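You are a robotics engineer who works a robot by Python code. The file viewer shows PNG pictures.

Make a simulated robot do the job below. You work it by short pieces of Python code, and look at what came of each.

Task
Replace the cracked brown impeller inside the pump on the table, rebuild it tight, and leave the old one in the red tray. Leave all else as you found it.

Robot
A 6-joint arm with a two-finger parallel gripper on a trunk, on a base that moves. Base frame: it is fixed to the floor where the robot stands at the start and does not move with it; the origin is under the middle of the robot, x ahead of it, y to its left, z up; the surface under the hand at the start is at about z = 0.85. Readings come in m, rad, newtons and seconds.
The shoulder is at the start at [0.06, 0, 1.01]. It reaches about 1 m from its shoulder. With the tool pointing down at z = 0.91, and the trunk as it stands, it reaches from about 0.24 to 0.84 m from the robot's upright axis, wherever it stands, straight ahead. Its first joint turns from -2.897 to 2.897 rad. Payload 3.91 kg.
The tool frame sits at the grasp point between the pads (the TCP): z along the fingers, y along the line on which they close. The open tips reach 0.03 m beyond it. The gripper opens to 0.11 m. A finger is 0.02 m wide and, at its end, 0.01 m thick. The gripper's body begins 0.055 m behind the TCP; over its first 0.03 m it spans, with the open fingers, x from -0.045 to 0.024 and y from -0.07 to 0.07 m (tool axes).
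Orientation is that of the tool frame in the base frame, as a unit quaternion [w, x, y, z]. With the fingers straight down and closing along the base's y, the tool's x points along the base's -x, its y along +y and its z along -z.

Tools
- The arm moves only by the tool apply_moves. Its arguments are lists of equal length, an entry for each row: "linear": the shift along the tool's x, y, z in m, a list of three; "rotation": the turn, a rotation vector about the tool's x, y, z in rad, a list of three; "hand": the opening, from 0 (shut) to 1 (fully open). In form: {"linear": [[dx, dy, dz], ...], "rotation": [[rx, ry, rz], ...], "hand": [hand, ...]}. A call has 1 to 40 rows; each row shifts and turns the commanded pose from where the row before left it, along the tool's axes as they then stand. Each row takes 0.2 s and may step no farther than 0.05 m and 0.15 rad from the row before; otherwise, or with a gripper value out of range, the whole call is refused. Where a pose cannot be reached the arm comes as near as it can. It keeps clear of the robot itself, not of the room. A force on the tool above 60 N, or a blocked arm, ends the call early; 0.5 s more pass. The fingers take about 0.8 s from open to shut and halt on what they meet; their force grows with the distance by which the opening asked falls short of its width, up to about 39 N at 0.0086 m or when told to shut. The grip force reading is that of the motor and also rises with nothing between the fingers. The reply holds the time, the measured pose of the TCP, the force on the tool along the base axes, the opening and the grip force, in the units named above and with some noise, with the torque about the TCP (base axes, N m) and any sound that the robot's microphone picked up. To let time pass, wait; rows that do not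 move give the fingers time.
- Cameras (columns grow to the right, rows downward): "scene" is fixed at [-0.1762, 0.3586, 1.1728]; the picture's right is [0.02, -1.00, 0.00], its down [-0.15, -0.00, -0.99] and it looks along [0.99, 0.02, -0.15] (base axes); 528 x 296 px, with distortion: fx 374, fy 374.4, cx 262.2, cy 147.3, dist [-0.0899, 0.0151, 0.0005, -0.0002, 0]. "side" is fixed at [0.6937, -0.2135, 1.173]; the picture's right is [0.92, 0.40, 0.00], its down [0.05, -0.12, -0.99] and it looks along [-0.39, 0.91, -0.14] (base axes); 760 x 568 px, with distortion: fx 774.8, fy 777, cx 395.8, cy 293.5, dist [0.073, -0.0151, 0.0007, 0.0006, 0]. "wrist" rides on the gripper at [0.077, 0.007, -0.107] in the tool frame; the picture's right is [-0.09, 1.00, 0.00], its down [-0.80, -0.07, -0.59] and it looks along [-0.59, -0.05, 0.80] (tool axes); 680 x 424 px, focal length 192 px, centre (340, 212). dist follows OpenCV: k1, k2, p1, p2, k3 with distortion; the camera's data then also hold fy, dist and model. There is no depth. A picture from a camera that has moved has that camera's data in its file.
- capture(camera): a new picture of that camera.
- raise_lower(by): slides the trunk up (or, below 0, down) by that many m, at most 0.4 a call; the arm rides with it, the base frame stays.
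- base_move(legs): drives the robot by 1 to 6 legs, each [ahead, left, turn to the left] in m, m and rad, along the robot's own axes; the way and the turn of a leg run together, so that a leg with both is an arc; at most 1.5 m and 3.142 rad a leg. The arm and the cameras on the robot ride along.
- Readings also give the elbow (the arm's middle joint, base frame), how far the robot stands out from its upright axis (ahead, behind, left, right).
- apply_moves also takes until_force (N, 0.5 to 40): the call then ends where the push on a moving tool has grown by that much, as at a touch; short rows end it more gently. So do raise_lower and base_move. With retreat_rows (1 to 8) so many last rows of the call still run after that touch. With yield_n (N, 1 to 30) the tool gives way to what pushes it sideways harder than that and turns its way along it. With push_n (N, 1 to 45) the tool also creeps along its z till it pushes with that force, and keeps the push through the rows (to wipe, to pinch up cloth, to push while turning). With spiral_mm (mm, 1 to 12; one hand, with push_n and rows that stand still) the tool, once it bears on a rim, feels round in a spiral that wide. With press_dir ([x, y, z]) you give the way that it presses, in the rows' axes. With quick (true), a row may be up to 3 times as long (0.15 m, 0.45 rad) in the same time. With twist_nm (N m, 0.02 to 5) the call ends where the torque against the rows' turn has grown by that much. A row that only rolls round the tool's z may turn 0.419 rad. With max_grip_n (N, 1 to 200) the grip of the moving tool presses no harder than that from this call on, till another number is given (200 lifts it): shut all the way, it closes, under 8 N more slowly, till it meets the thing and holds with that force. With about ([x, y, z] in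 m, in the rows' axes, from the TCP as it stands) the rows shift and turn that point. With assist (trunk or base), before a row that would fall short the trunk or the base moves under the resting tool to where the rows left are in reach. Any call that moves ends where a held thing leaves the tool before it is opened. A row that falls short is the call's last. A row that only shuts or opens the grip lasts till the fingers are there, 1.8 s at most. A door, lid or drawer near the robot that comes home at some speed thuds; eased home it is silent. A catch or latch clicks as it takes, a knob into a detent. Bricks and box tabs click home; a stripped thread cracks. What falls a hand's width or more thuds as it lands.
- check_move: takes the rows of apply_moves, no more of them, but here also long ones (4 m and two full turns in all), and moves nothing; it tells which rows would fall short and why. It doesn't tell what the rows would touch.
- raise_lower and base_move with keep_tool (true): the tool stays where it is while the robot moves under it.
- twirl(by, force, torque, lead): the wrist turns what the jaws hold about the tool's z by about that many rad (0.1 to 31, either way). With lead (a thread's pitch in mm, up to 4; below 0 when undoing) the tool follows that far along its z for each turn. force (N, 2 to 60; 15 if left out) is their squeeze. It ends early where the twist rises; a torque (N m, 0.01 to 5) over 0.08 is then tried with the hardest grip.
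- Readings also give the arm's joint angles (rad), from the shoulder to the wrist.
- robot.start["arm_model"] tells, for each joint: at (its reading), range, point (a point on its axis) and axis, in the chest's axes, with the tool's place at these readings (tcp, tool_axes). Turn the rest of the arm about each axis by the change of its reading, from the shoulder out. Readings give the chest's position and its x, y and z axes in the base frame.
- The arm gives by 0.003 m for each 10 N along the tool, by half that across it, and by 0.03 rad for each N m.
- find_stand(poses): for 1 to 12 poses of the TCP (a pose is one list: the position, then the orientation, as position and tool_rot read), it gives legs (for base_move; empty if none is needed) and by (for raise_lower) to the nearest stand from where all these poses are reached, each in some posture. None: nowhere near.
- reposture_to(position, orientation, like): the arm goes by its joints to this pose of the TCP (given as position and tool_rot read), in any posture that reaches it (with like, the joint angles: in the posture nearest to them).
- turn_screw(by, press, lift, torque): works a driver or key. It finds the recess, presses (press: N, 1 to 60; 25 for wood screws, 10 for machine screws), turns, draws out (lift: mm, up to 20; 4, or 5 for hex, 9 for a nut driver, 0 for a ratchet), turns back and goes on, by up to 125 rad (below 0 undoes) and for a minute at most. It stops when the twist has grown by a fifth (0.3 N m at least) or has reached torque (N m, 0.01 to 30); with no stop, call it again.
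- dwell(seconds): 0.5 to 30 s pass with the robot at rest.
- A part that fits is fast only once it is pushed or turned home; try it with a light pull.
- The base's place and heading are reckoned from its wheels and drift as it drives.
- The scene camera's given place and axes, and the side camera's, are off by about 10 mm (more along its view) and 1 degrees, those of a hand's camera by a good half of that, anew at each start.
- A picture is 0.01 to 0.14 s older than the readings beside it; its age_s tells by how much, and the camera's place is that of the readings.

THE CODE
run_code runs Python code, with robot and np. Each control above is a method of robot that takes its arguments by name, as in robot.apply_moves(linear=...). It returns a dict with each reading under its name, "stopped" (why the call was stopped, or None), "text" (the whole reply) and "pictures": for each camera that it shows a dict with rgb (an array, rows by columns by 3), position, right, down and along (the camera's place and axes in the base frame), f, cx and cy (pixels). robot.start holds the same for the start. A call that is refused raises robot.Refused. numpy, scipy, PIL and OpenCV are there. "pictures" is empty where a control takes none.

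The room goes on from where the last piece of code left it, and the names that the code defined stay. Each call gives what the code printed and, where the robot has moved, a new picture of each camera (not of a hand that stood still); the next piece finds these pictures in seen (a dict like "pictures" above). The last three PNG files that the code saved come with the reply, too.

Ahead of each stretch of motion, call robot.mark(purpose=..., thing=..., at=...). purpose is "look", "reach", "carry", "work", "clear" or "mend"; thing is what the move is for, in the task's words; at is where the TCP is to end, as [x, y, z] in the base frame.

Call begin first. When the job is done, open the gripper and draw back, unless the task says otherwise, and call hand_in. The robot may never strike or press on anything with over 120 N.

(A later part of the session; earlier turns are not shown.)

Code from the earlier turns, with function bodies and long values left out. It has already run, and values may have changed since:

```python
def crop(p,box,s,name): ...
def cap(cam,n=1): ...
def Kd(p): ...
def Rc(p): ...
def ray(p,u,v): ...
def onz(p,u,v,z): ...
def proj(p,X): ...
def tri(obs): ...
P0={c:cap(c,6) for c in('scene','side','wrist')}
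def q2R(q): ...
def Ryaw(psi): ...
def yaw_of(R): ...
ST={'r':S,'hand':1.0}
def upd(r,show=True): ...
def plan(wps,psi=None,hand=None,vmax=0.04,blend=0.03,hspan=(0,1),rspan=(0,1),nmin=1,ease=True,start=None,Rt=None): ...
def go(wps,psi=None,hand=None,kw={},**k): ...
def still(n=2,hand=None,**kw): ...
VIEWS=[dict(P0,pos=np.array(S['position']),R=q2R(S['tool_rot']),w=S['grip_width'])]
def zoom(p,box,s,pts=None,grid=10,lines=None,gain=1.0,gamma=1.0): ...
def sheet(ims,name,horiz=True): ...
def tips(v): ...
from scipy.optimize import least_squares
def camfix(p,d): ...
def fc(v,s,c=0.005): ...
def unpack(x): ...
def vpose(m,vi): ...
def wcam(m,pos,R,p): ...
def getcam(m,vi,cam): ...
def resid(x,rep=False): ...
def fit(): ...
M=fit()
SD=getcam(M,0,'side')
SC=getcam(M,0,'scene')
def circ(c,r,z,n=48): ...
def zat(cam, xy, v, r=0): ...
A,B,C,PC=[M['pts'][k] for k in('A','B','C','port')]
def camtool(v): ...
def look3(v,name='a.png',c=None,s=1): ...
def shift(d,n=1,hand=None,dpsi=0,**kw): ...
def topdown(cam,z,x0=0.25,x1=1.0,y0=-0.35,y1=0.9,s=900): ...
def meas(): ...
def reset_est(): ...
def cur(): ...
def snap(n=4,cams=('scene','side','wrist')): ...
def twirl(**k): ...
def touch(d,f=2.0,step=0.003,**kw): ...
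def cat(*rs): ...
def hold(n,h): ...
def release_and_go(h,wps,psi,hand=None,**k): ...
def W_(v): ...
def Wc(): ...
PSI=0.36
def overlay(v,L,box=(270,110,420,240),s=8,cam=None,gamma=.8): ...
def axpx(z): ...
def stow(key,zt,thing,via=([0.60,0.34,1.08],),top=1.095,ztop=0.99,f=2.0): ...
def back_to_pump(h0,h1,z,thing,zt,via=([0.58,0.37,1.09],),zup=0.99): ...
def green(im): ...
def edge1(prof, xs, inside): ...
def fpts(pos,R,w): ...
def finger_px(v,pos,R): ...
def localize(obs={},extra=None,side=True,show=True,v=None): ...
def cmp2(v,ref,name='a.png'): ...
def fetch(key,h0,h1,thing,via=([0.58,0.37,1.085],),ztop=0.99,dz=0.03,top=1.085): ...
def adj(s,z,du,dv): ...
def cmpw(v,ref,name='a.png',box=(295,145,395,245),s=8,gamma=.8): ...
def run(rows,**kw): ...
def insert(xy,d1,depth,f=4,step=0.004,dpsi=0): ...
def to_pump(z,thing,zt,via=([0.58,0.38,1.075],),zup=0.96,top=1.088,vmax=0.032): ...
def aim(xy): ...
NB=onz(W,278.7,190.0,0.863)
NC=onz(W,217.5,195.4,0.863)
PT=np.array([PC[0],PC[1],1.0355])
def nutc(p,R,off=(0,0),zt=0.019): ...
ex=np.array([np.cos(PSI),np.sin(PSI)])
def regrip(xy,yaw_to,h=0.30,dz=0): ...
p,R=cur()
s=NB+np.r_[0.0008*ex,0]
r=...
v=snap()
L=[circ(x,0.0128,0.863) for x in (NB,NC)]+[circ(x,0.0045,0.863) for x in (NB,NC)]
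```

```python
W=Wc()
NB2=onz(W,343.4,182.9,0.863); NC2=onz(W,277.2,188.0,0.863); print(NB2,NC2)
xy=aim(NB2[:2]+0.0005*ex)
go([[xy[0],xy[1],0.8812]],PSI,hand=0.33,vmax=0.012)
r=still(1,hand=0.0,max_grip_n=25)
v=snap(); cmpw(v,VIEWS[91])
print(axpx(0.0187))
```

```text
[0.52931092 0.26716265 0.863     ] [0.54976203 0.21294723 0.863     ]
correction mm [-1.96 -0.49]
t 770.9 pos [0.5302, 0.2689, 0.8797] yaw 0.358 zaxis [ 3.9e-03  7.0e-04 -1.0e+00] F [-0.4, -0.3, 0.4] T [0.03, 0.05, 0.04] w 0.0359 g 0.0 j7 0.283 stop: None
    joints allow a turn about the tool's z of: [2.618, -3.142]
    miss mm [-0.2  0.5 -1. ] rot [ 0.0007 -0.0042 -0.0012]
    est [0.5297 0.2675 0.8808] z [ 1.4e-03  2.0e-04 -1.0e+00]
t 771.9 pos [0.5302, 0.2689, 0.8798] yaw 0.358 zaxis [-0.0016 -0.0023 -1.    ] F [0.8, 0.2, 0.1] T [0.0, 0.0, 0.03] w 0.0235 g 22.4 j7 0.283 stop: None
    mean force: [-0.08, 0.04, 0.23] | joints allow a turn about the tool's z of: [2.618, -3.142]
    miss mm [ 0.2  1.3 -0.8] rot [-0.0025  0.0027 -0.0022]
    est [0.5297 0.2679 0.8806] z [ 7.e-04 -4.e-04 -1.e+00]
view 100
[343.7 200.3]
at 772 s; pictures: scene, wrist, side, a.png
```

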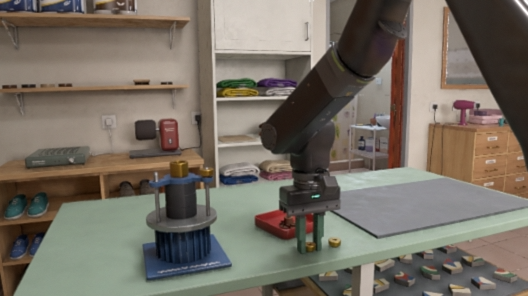

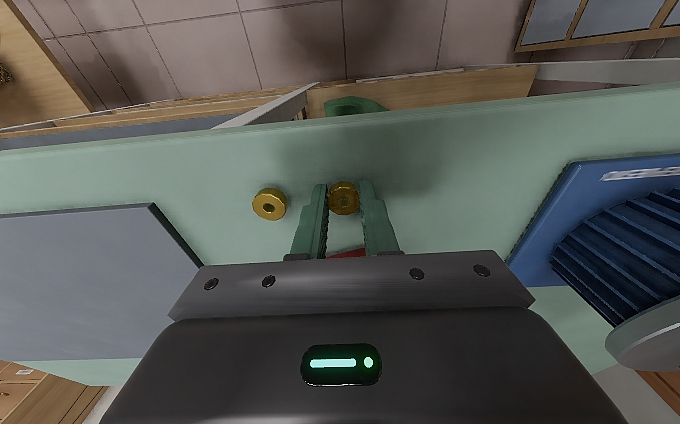

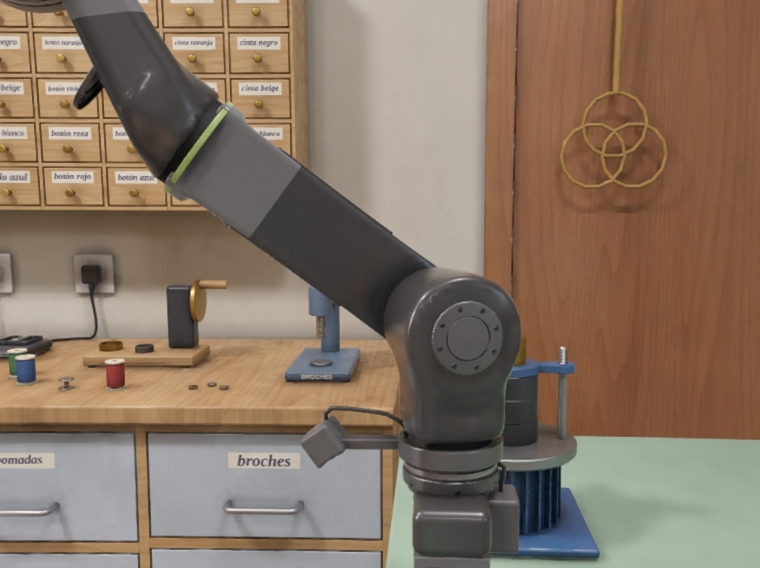

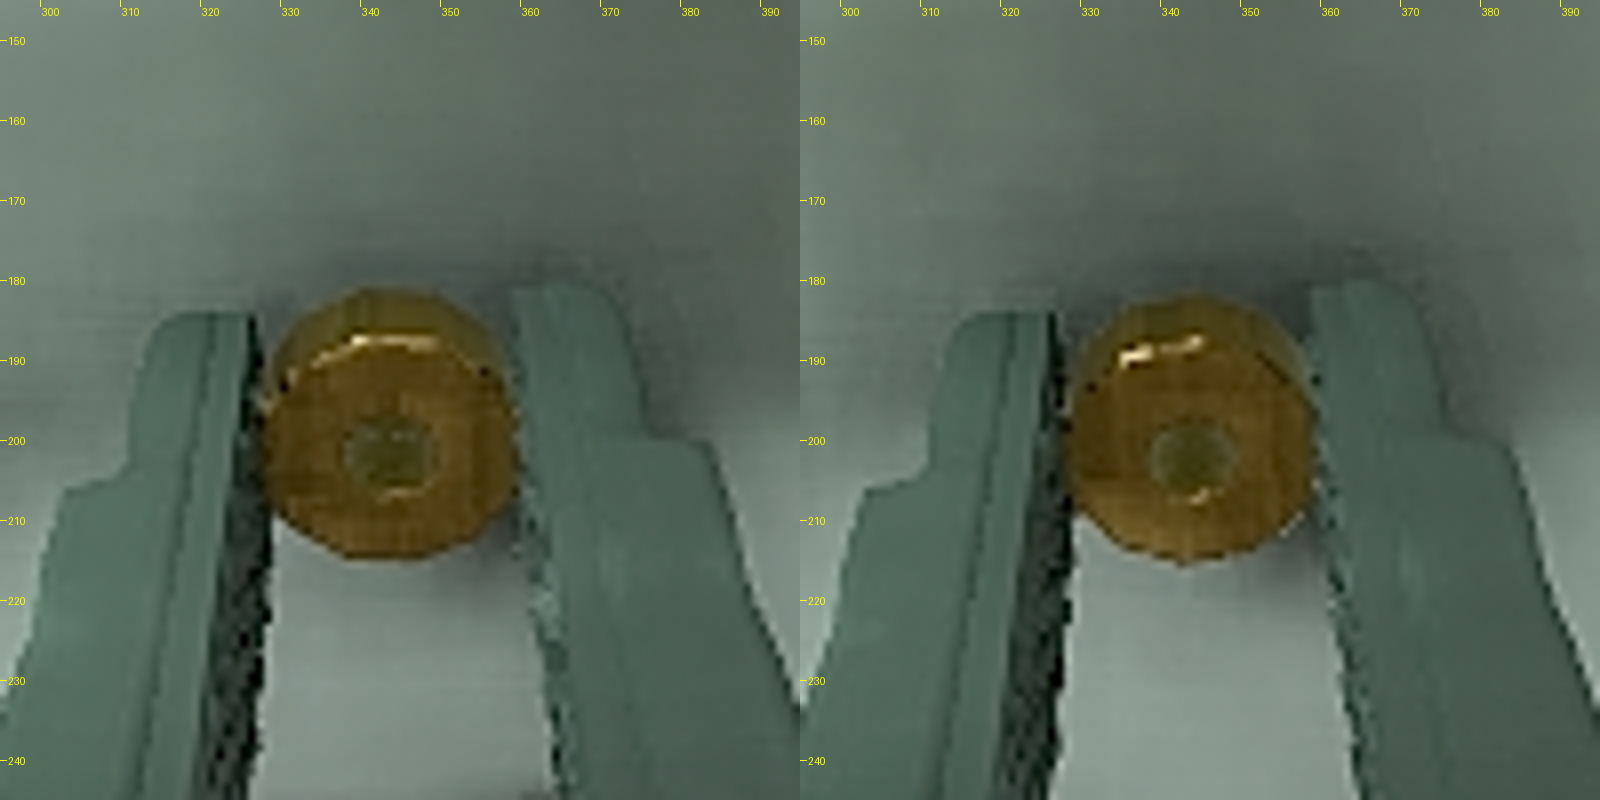

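```python
p,R=cur()
robot.mark(purpose='carry',thing='second thumb nut',at=[0.4629,0.5437,1.047])
t=B[:2]-0.0005*ex
r=go([[p[0],p[1],1.09],[t[0],t[1],1.088],[t[0],t[1],1.0645]],PSI,vmax=0.04,blend=[0.09,0.015])
v=snap(); look3(v)
W=Wc(); print({k:proj(W,x)[0].round(1) for k,x in dict(A=A,B=B,C=C,P=PT).items()})
overlay(v,[circ(x,0.004,x[2]) for x in (A,B,C)]+[circ(PC,0.0165,1.0355)],box=(210,140,380,260),s=9).save('b.png')
sheet([zoom(x['side'],(460,325,590,395),7) for x in (v,P0)],'c.png')
```

```text
t 775.5 pos [0.4604, 0.5438, 1.0624] yaw 0.358 zaxis [-0.0016 -0.0023 -1.    ] F [0.0, 0.4, 0.0] T [-0.04, 0.01, 0.04] w 0.0235 g 23.0 j7 0.674 stop: None
    joints allow a turn about the tool's z of: [2.269, -3.665]
    miss mm [-1.9 -0.2 -1.9] rot [-0.0012  0.0014 -0.002 ]
    est [0.4612 0.5434 1.0632] z [-3.e-04 -3.e-04 -1.e+00]
view 101
{'A': array([240.8, 198. ]), 'B': array([343.3, 190. ]), 'C': array([308.3, 254.8]), 'P': array([295.9, 224.4])}
at 776 s; pictures: scene, wrist, side, a.png, b.png, c.png
```

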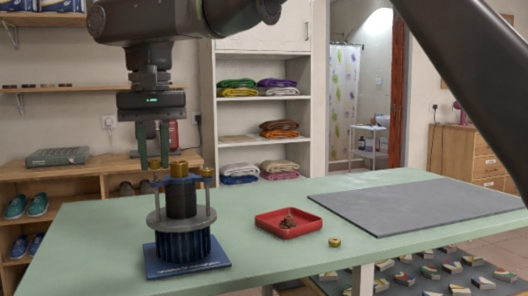

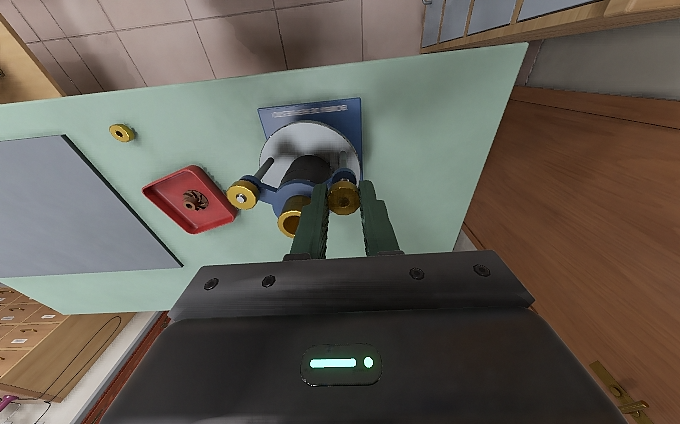

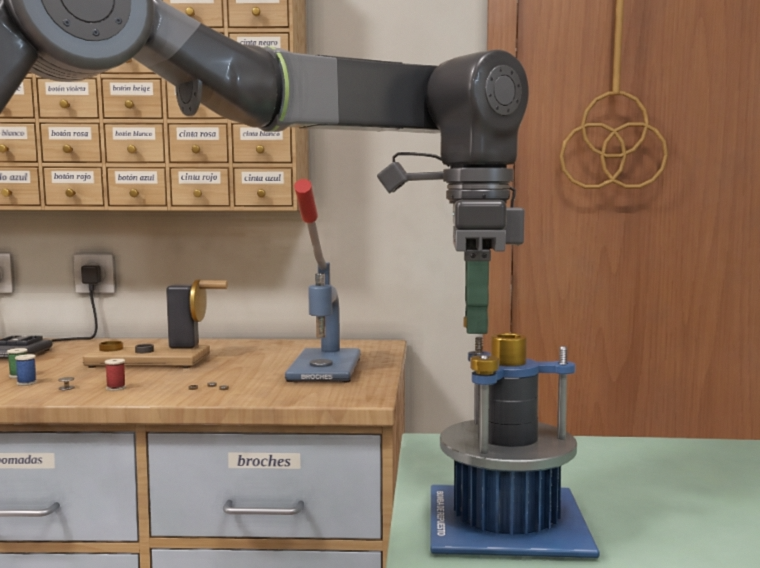

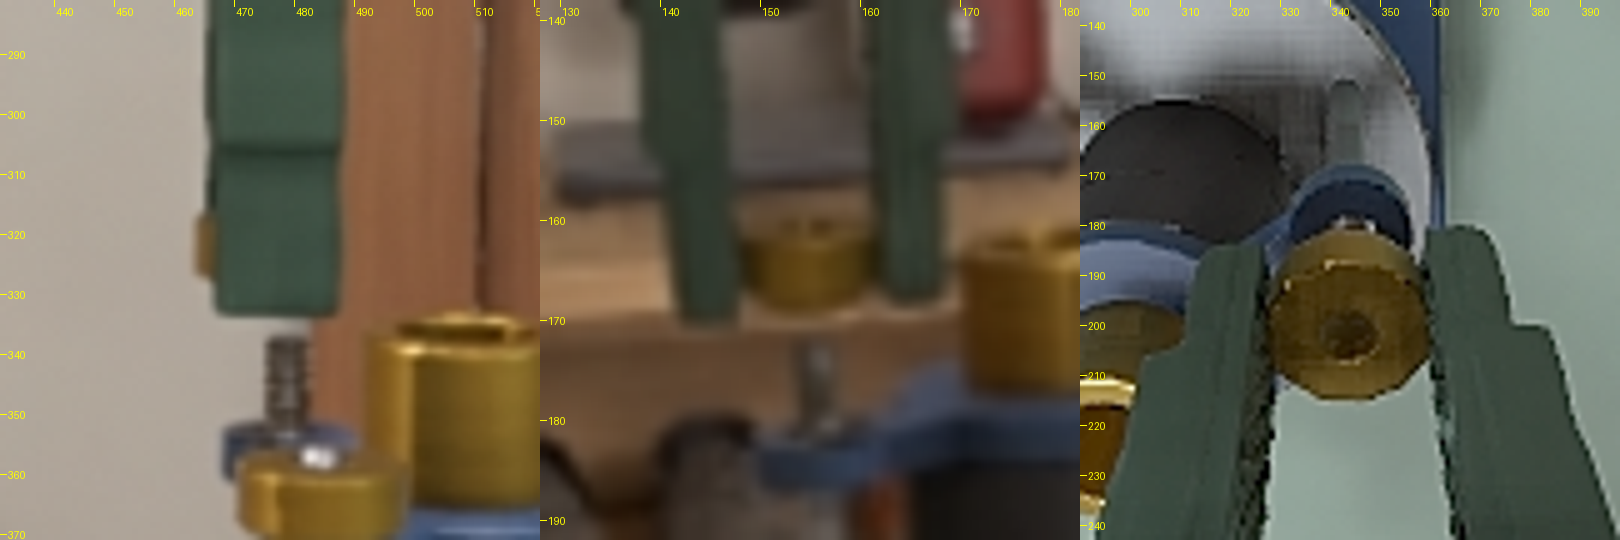

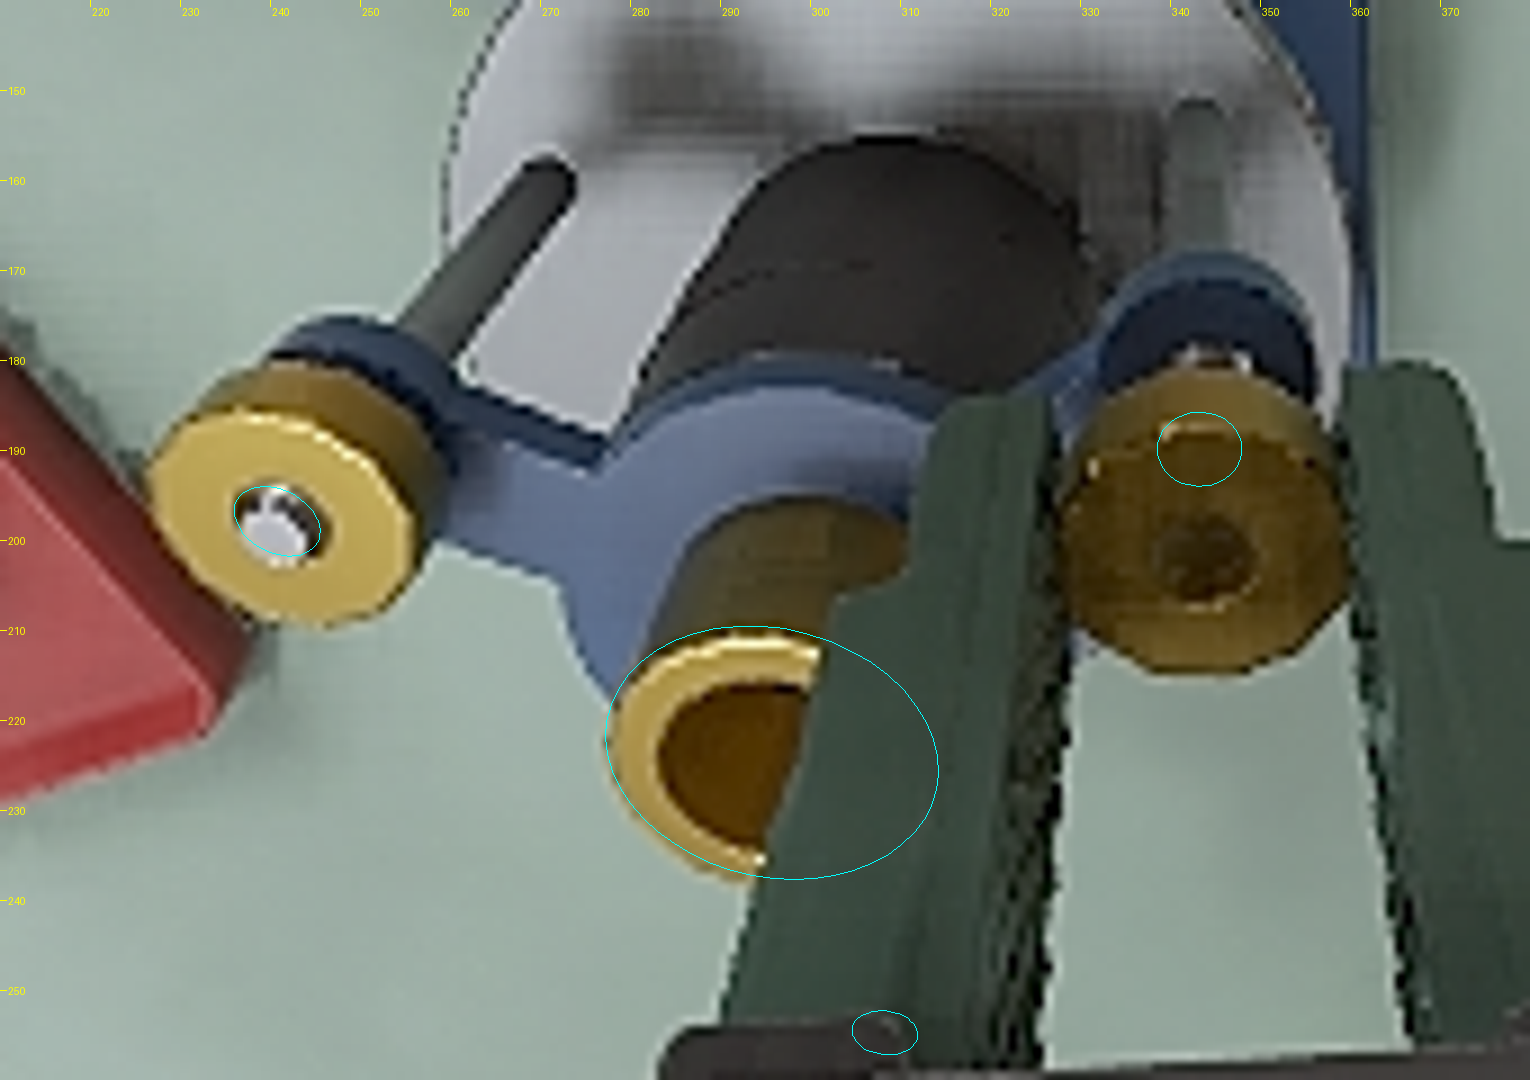

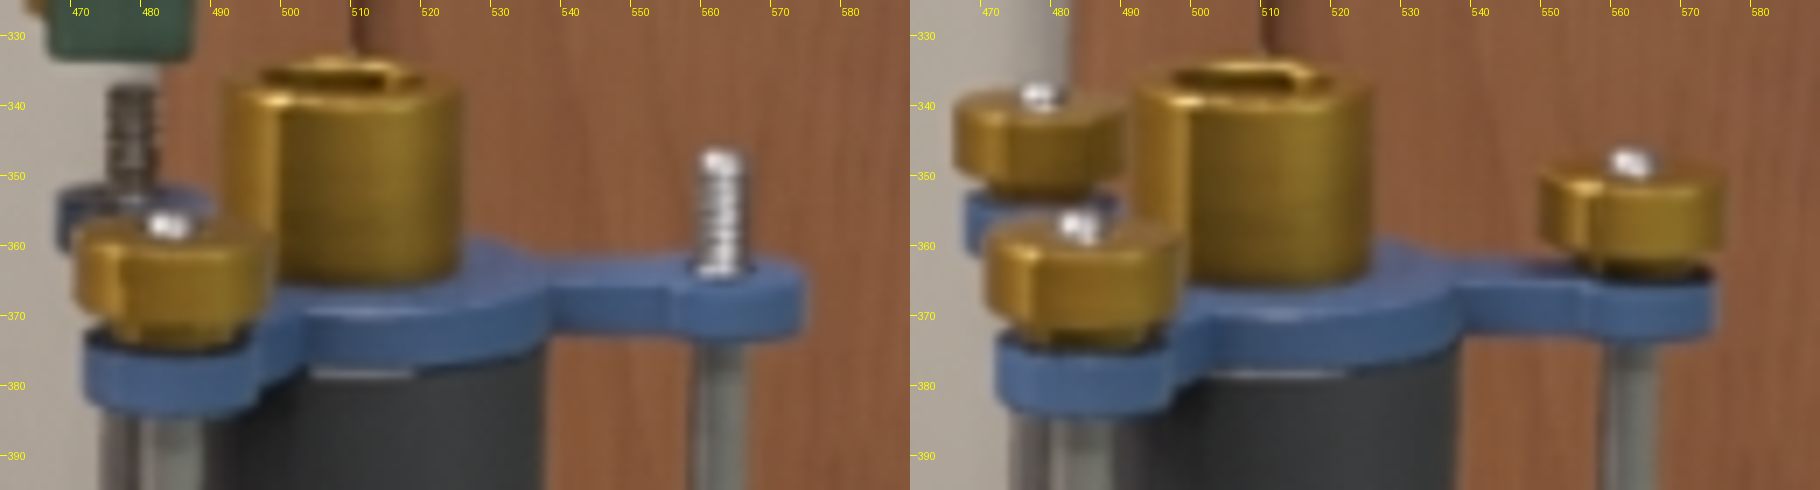

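```python
W=Wc(); pp=proj(W,PT)[0]
pose=localize(dict(A=np.array([240.8,198.6]),P=pp+[0.0,0.6]),extra=dict(P=PT))
p,R=pose
print(R[:,2], p+R@np.array([0,0,0.03]), B)
v=VIEWS[-1]
Wp=wcam(M,p,R,v['wrist'])
L=nutc(p,R,(0,0),0.0178)
sheet([zoom(v['wrist'],(315,165,375,225),12,lines=[proj(Wp,l) for l in L[:3]],gamma=.7),zoom(v['side'],(450,305,510,365),12,lines=[proj(SD,l) for l in L+[circ(B,0.004,B[2])]],gamma=.8),zoom(v['scene'],(140,152,170,182),18,lines=[proj(SC,l) for l in L+[circ(B,0.004,B[2])]],gamma=.7)],'a.png')
```

```text
loc shift mm [-1.1  0.1  0.6] rot [ 0.0005  0.0004 -0.0003] res [ 0.2  0.  -0.2 -0.2 -0.1  0.2] -> [0.4601 0.5436 1.0638]
[-7.42857490e-04  1.73458215e-04 -9.99999709e-01] [0.46010943 0.54358732 1.03382477] [0.46291521 0.54374659 1.02566156]
at 776 s; pictures: a.png
```

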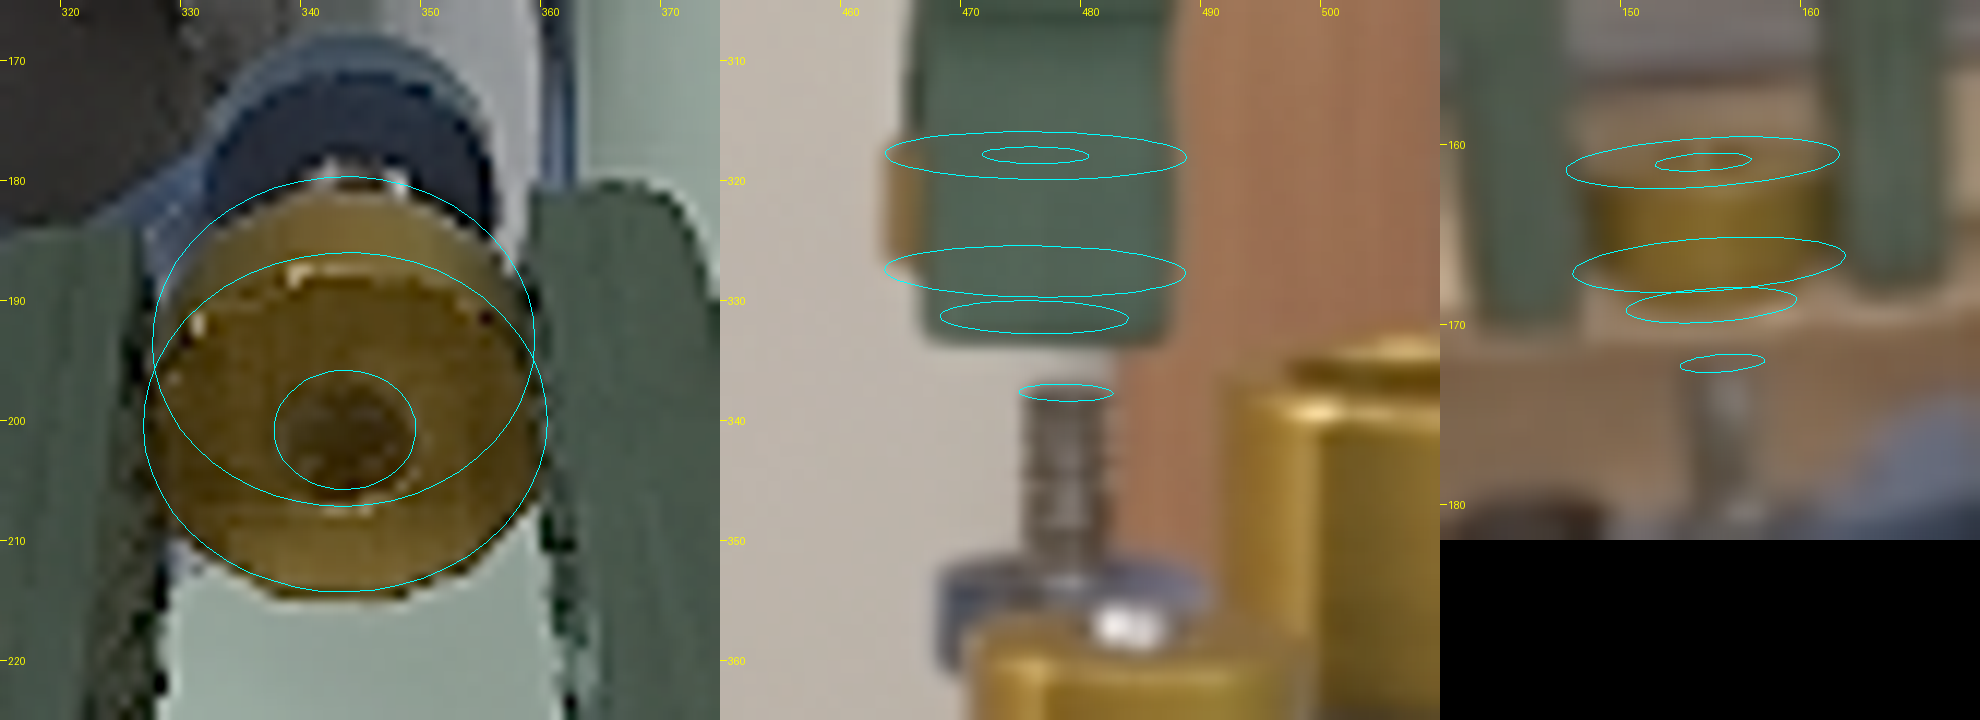

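```python
ST['est']=pose
xy=aim(B[:2]-0.0002*ex)
r=insert(xy,0.002,0.021,f=3,step=0.003)
v=snap(); look3(v)
```

```text
correction mm [2.12 0.46]
t 778.0 pos [0.4645, 0.5436, 1.0461] yaw 0.358 zaxis [-0.0016 -0.0023 -1.    ] F [0.9, 0.2, -0.1] T [-0.02, -0.02, 0.01] w 0.0235 g 22.9 j7 0.67 stop: stopped in row 9: the force on the tool changed by as much as was asked; the commanded pose now lies on the row's line, as far along as the tool got
    joints allow a turn about the tool's z of: [2.269, -3.665] | stopped in row 9: the force on the tool changed by as much as was asked; the commanded pose now lies on the row's line, as far along as the tool got
    est [0.464  0.543  1.0451] z [-6.0e-04 -2.5e-03 -1.0e+00]
view 102
at 778 s; pictures: scene, wrist, side, a.png
```

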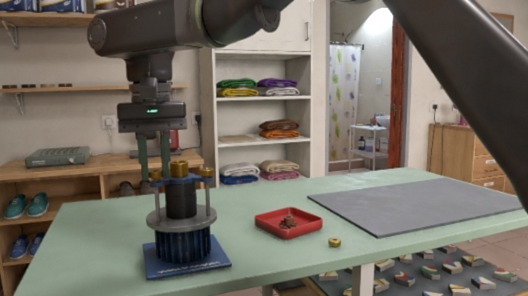

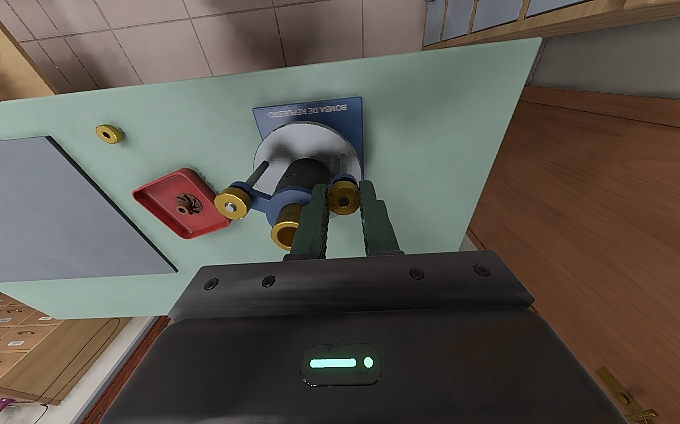

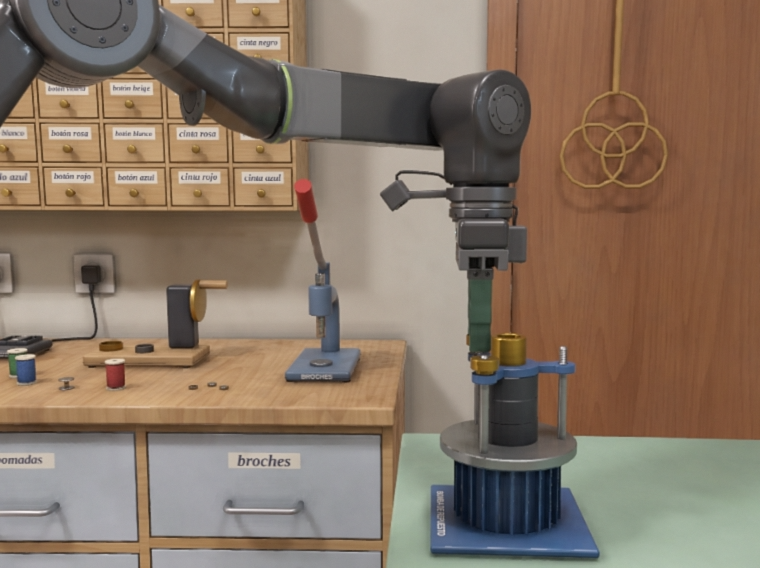

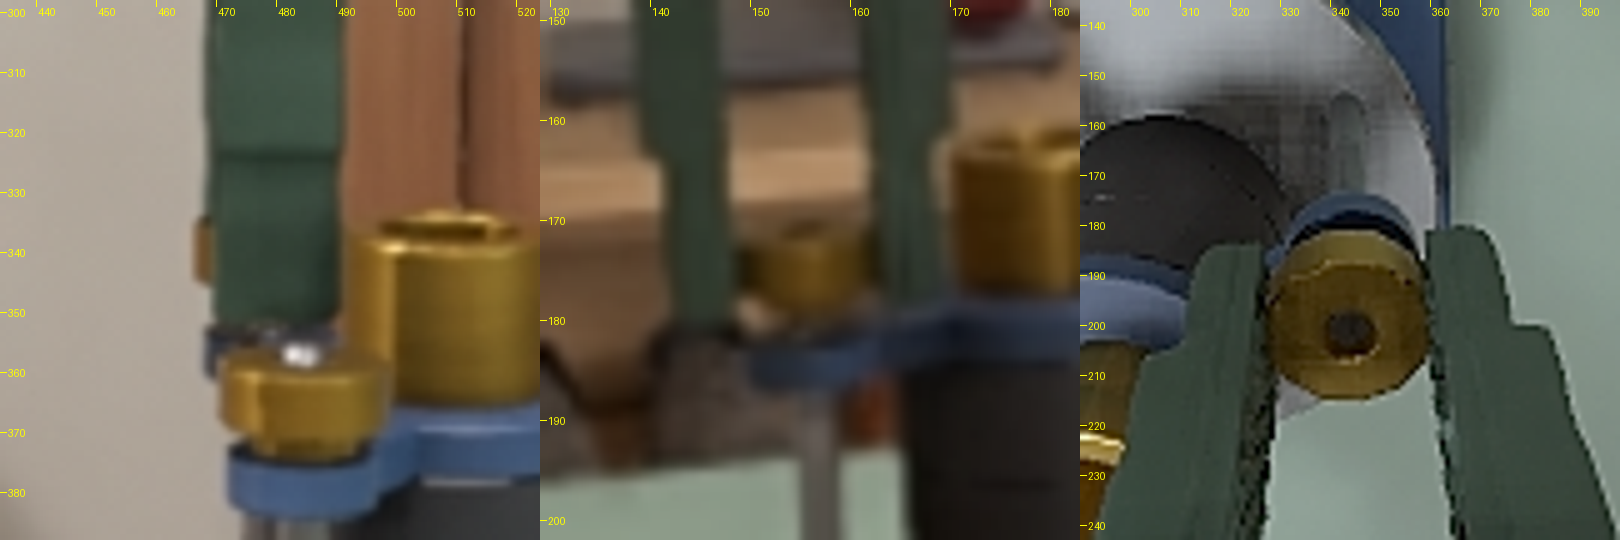

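```python
robot.mark(purpose='work',thing='second thumb nut',at=[0.463,0.5437,1.042])
r=twirl(by=17.5,lead=1.25,force=15,torque=0.08)
print(r['text'])
v=snap(); look3(v)
sheet([zoom(x['side'],(460,325,590,395),7) for x in (v,P0)],'b.png')
sheet([zoom(x['scene'],(140,160,220,200),12,gamma=.7,grid=5) for x in (v,VIEWS[1])],'c.png')
```

```text
t 836.6 pos [0.463, 0.5442, 1.0415] yaw -1.436 zaxis [-1.410e-02 -9.000e-04 -9.999e-01] F [0.2, 0.2, 1.3] T [0.01, -0.01, -0.03] w 0.0376 g 0.0 j7 2.464 stop: None
    mean force: [-0.07, 0.11, 0.05] | fingers rolled: 17.506 | strokes: 7
time_s: 836.6
position: [0.463, 0.5442, 1.0415]
tool_rot: [-0.005, 0.658, 0.753, -0.005]
ft_force: [0.2, 0.2, 1.3]
mean force: [-0.07, 0.11, 0.05]
wrist_torque: [0.01, -0.01, -0.03]
grip_width: 0.0376
grasp_force: 0.0
joint angles: [-1.025, 0.93, 0.0, 0.663, 0.01, 1.553, 2.464]
elbow: [0.2222, 0.2684, 1.3083]
trunk travel left (down, up): [-0.425, 0.115]
robot x, y, heading: [-0.0004, 0.0024, 0.005]
stands out: [0.524, 0.28, 0.646, 0.28]
chest position: [0.0012, 0.0028, 1.0099]
chest axes: [[1.0, 0.0, -0.0008], [0.0, 1.0, -0.0021], [0.0008, 0.0021, 1.0]]
fingers rolled: 17.506
strokes: 7
view 103
at 837 s; pictures: scene, wrist, side, a.png, b.png, c.png
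```

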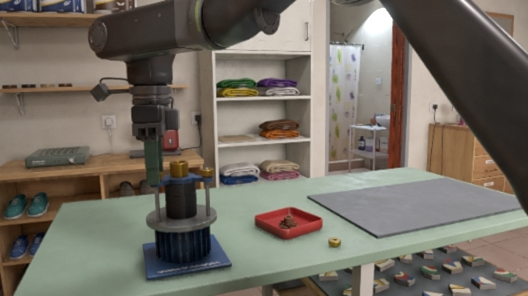

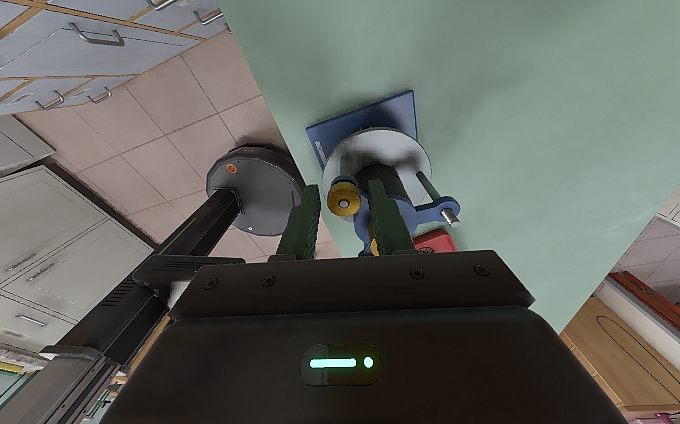

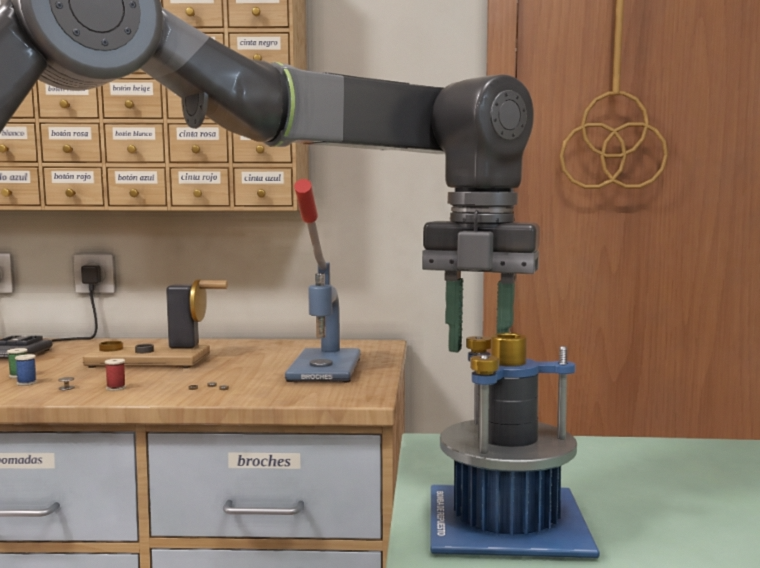

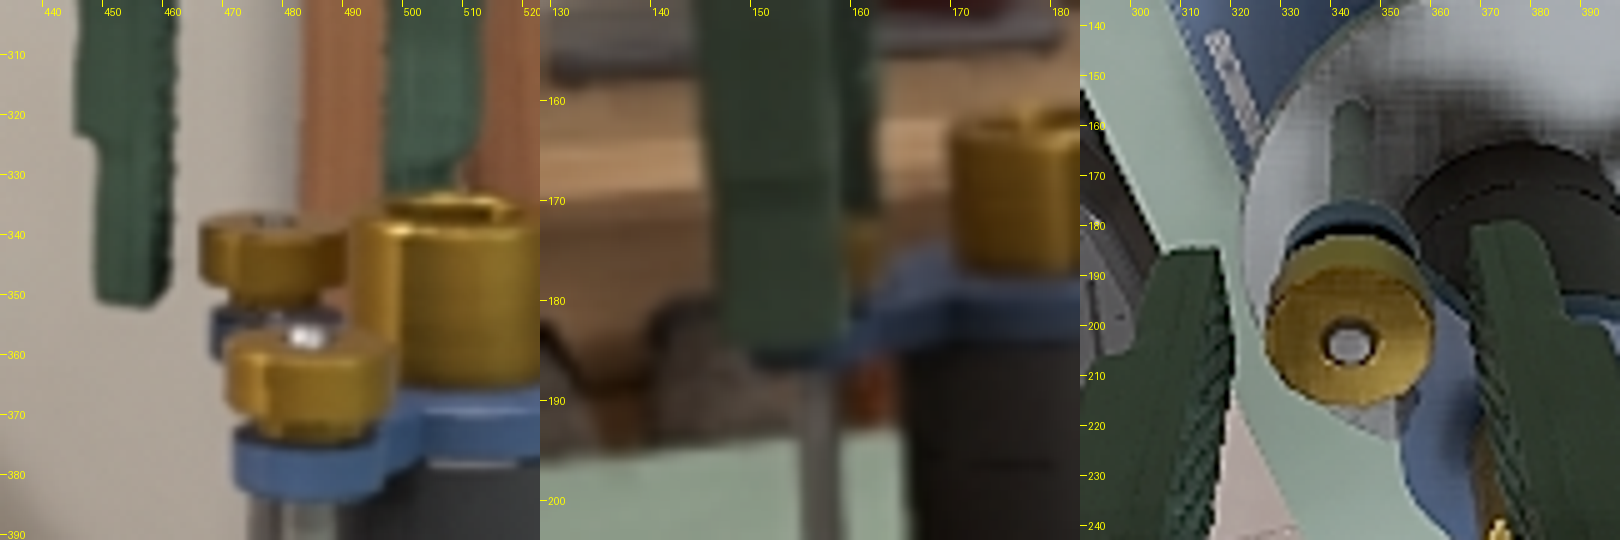

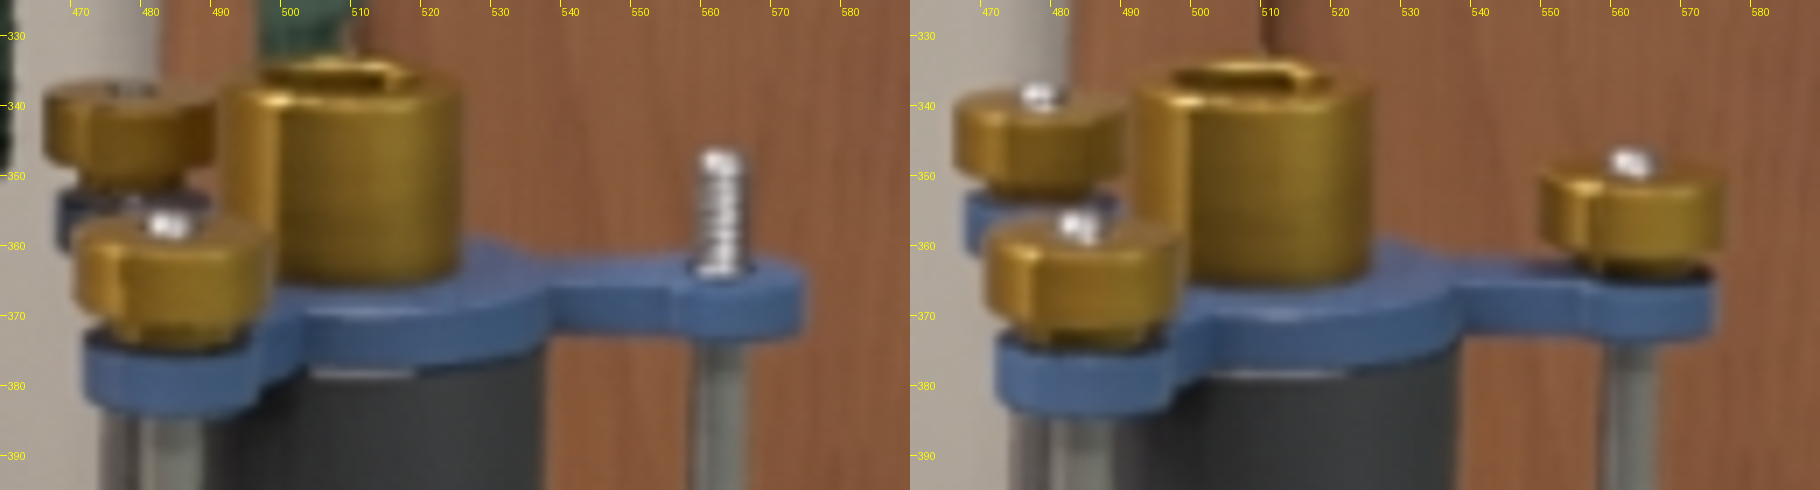

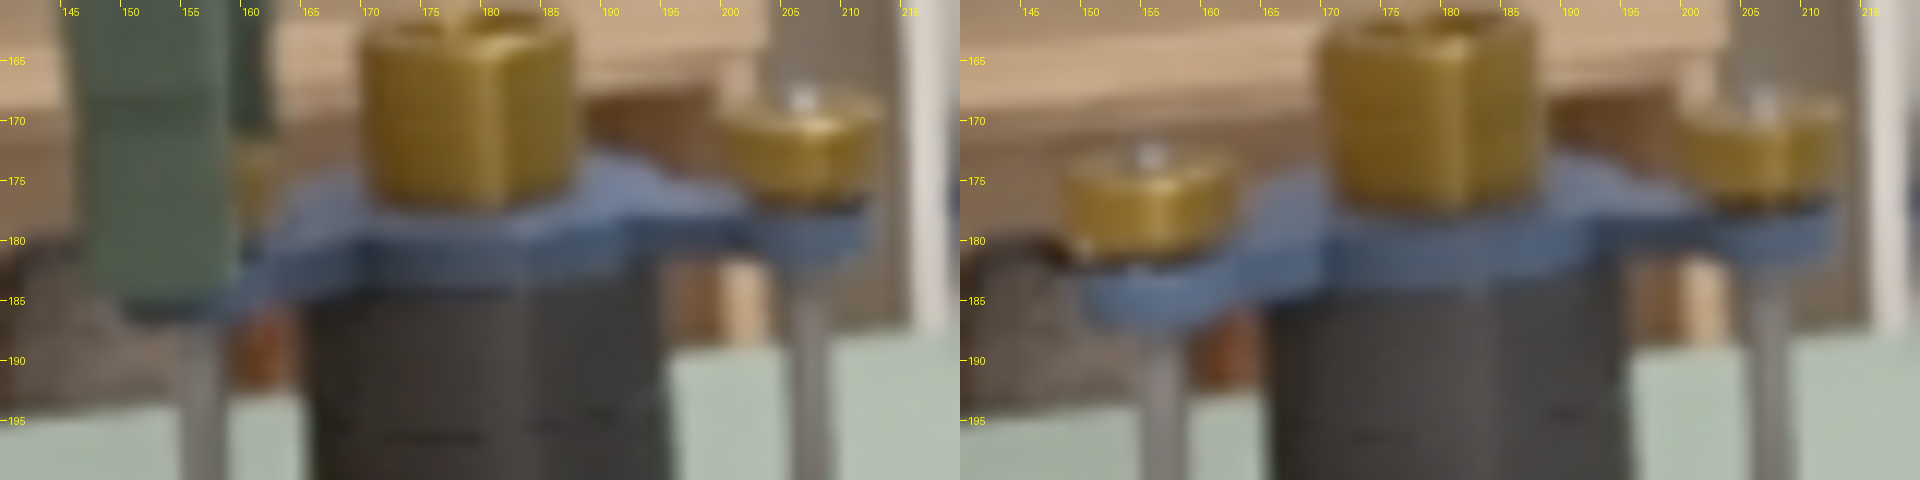

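```python
from scipy import ndimage as ndi
def feat(a):
    a=a.astype(float); return a
def reg(a,b,box,dx=True):
    """shift (du,dv) of patch in a relative to b, with per-channel gain/offset"""
    x0,y0,x1,y1=box; X,Y=np.meshgrid(np.arange(x0,x1),np.arange(y0,y1))
    Ab=ndi.gaussian_filter(a.astype(float),(0.6,0.6,0)); Bb=ndi.gaussian_filter(b.astype(float),(0.6,0.6,0))
    sub=Ab[y0-12:y1+12,x0-12:x1+12]; T=Bb[y0:y1,x0:x1].reshape(-1,3)
    def f(s):
        I=np.stack([ndi.map_coordinates(sub[...,c],[Y-y0+12+s[1],X-x0+12+s[0]],order=3) for c in range(3)],-1).reshape(-1,3)
        o=[]
        for c in range(3):
            G=np.c_[I[:,c],np.ones(len(I))]; o.append(G@np.linalg.lstsq(G,T[:,c],rcond=None)[0]-T[:,c])
        return np.concatenate(o)
    best=min((least_squares(f,[0,d],diff_step=None,x_scale=1.) for d in(-1.5,0.01)),key=lambda s:s.cost)
    return best.x.round(2), round(np.sqrt(2*best.cost/T.size),1)
BOX=dict(nutA=(467,362,475,372),earA=(468,376,474,388),earAb=(470,380,497,389),nutB=(463,334,472,351),earB=(464,354,470,364),earC=(566,367,579,378),armC=(541,367,558,377),nutC=(566,344,580,362),port=(514,330,530,345),flange=(545,425,582,450))
def heights(v,ref=None,keys=BOX):
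    ref=P0['side']['rgb'] if ref is None else ref
    for k in keys: print(k,*reg(v['side']['rgb'],ref,BOX[k]))
heights(v)
print('--'); heights(VIEWS[101])
print('--'); heights(VIEWS[0])
```

```text
nutA [-0.09 -0.46] 1.7
earA [-0.38 -0.38] 1.8
earAb [-0.28 -0.23] 4.7
nutB [-0.03 -1.57] 3.7
earB [ 0.16 -0.51] 3.0
earC [ 0.03 -0.07] 1.2
armC [ 0.04 -0.04] 1.5
nutC [ 2.48 -9.3 ] 8.7
port [-0.04 -0.17] 3.7
flange [-0.04  0.08] 1.3
--
nutA [-0.08 -0.49] 1.7
earA [-0.37 -0.34] 1.8
earAb [-0.29 -0.21] 4.3
nutB [-5.47  2.52] 25.8
earB [ 0.23 -0.4 ] 2.6
earC [ 0.   -0.07] 1.0
armC [ 0.03 -0.04] 1.4
nutC [ 0.7  -2.42] 9.1
port [ 0.07 -0.28] 2.4
flange [-0.03  0.08] 1.4
--
nutA [0. 0.] 0.0
earA [ 0. -0.] 0.0
earAb [-0.  0.] 0.0
nutB [0. 0.] 0.0
earB [0. 0.] 0.0
earC [ 0. -0.] 0.0
armC [-0. -0.] 0.0
nutC [-0.  0.] 0.0
port [-0. -0.] 0.0
flange [-0.  0.] 0.0
at 837 s; pictures: none, as the robot has not moved
```

```python
p,R=cur(); print(p,R[:,2])
r=go([[p[0],p[1]-0.0005,p[2]+0.0022]],yaw_of(R),hand=0.30)
r=twirl(by=6.5,lead=1.25,force=15,torque=0.08)
print(r['text'])
v=snap(); look3(v); heights(v)
sheet([zoom(x['side'],(460,325,590,395),7) for x in (v,P0)],'b.png')
```

```text
[0.46343441 0.54379276 1.04105628] [-0.01341502 -0.00204761 -0.99990792]
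t 837.4 pos [0.4639, 0.5436, 1.0426] yaw -1.439 zaxis [ 0.0043 -0.0011 -1.    ] F [-0.2, 0.1, -0.2] T [0.02, 0.03, 0.0] w 0.0324 g 0.0 j7 2.468 stop: None
    joints allow a turn about the tool's z of: [0.524, -5.411]
    miss mm [ 0.6 -0.4  0. ] rot [-0.0021 -0.0046 -0.0011]
    est [0.4637 0.5431 1.0433] z [ 0.0023 -0.0011 -1.    ]
t 871.7 pos [0.4634, 0.5425, 1.042] yaw 1.487 zaxis [ 8.5e-03 -4.0e-04 -1.0e+00] F [-0.4, -0.1, 0.5] T [0.01, 0.04, 0.02] w 0.0374 g 0.0 j7 -0.454 stop: None
    mean force: [0.14, -0.08, 0.01] | fingers rolled: 6.493 | strokes: 4
time_s: 871.7
position: [0.4634, 0.5425, 1.042]
tool_rot: [0.003, -0.677, 0.736, -0.003]
ft_force: [-0.4, -0.1, 0.5]
mean force: [0.14, -0.08, 0.01]
wrist_torque: [0.01, 0.04, 0.02]
grip_width: 0.0374
grasp_force: 0.0
joint angles: [-1.03, 0.92, 0.0, 0.682, -0.007, 1.534, -0.454]
elbow: [0.2204, 0.2663, 1.3096]
trunk travel left (down, up): [-0.425, 0.115]
robot x, y, heading: [-0.0004, 0.0024, 0.005]
stands out: [0.521, 0.28, 0.622, 0.28]
chest position: [0.0012, 0.0028, 1.0099]
chest axes: [[1.0, 0.0, -0.0008], [0.0, 1.0, -0.002], [0.0008, 0.002, 1.0]]
fingers rolled: 6.493
strokes: 4
view 104
nutA [-0.09 -0.48] 1.7
earA [-0.42 -0.4 ] 1.9
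earAb [-0.3 -0.2] 4.6
nutB [1.32 0.13] 15.3
earB [ 0.13 -0.58] 3.1
earC [ 0.02 -0.08] 1.1
armC [ 0.01 -0.03] 1.6
nutC [ 2.48 -8.7 ] 8.6
port [-0.09 -0.15] 3.9
flange [-0.03  0.08] 1.4
at 872 s; pictures: scene, wrist, side, a.png, b.png
```

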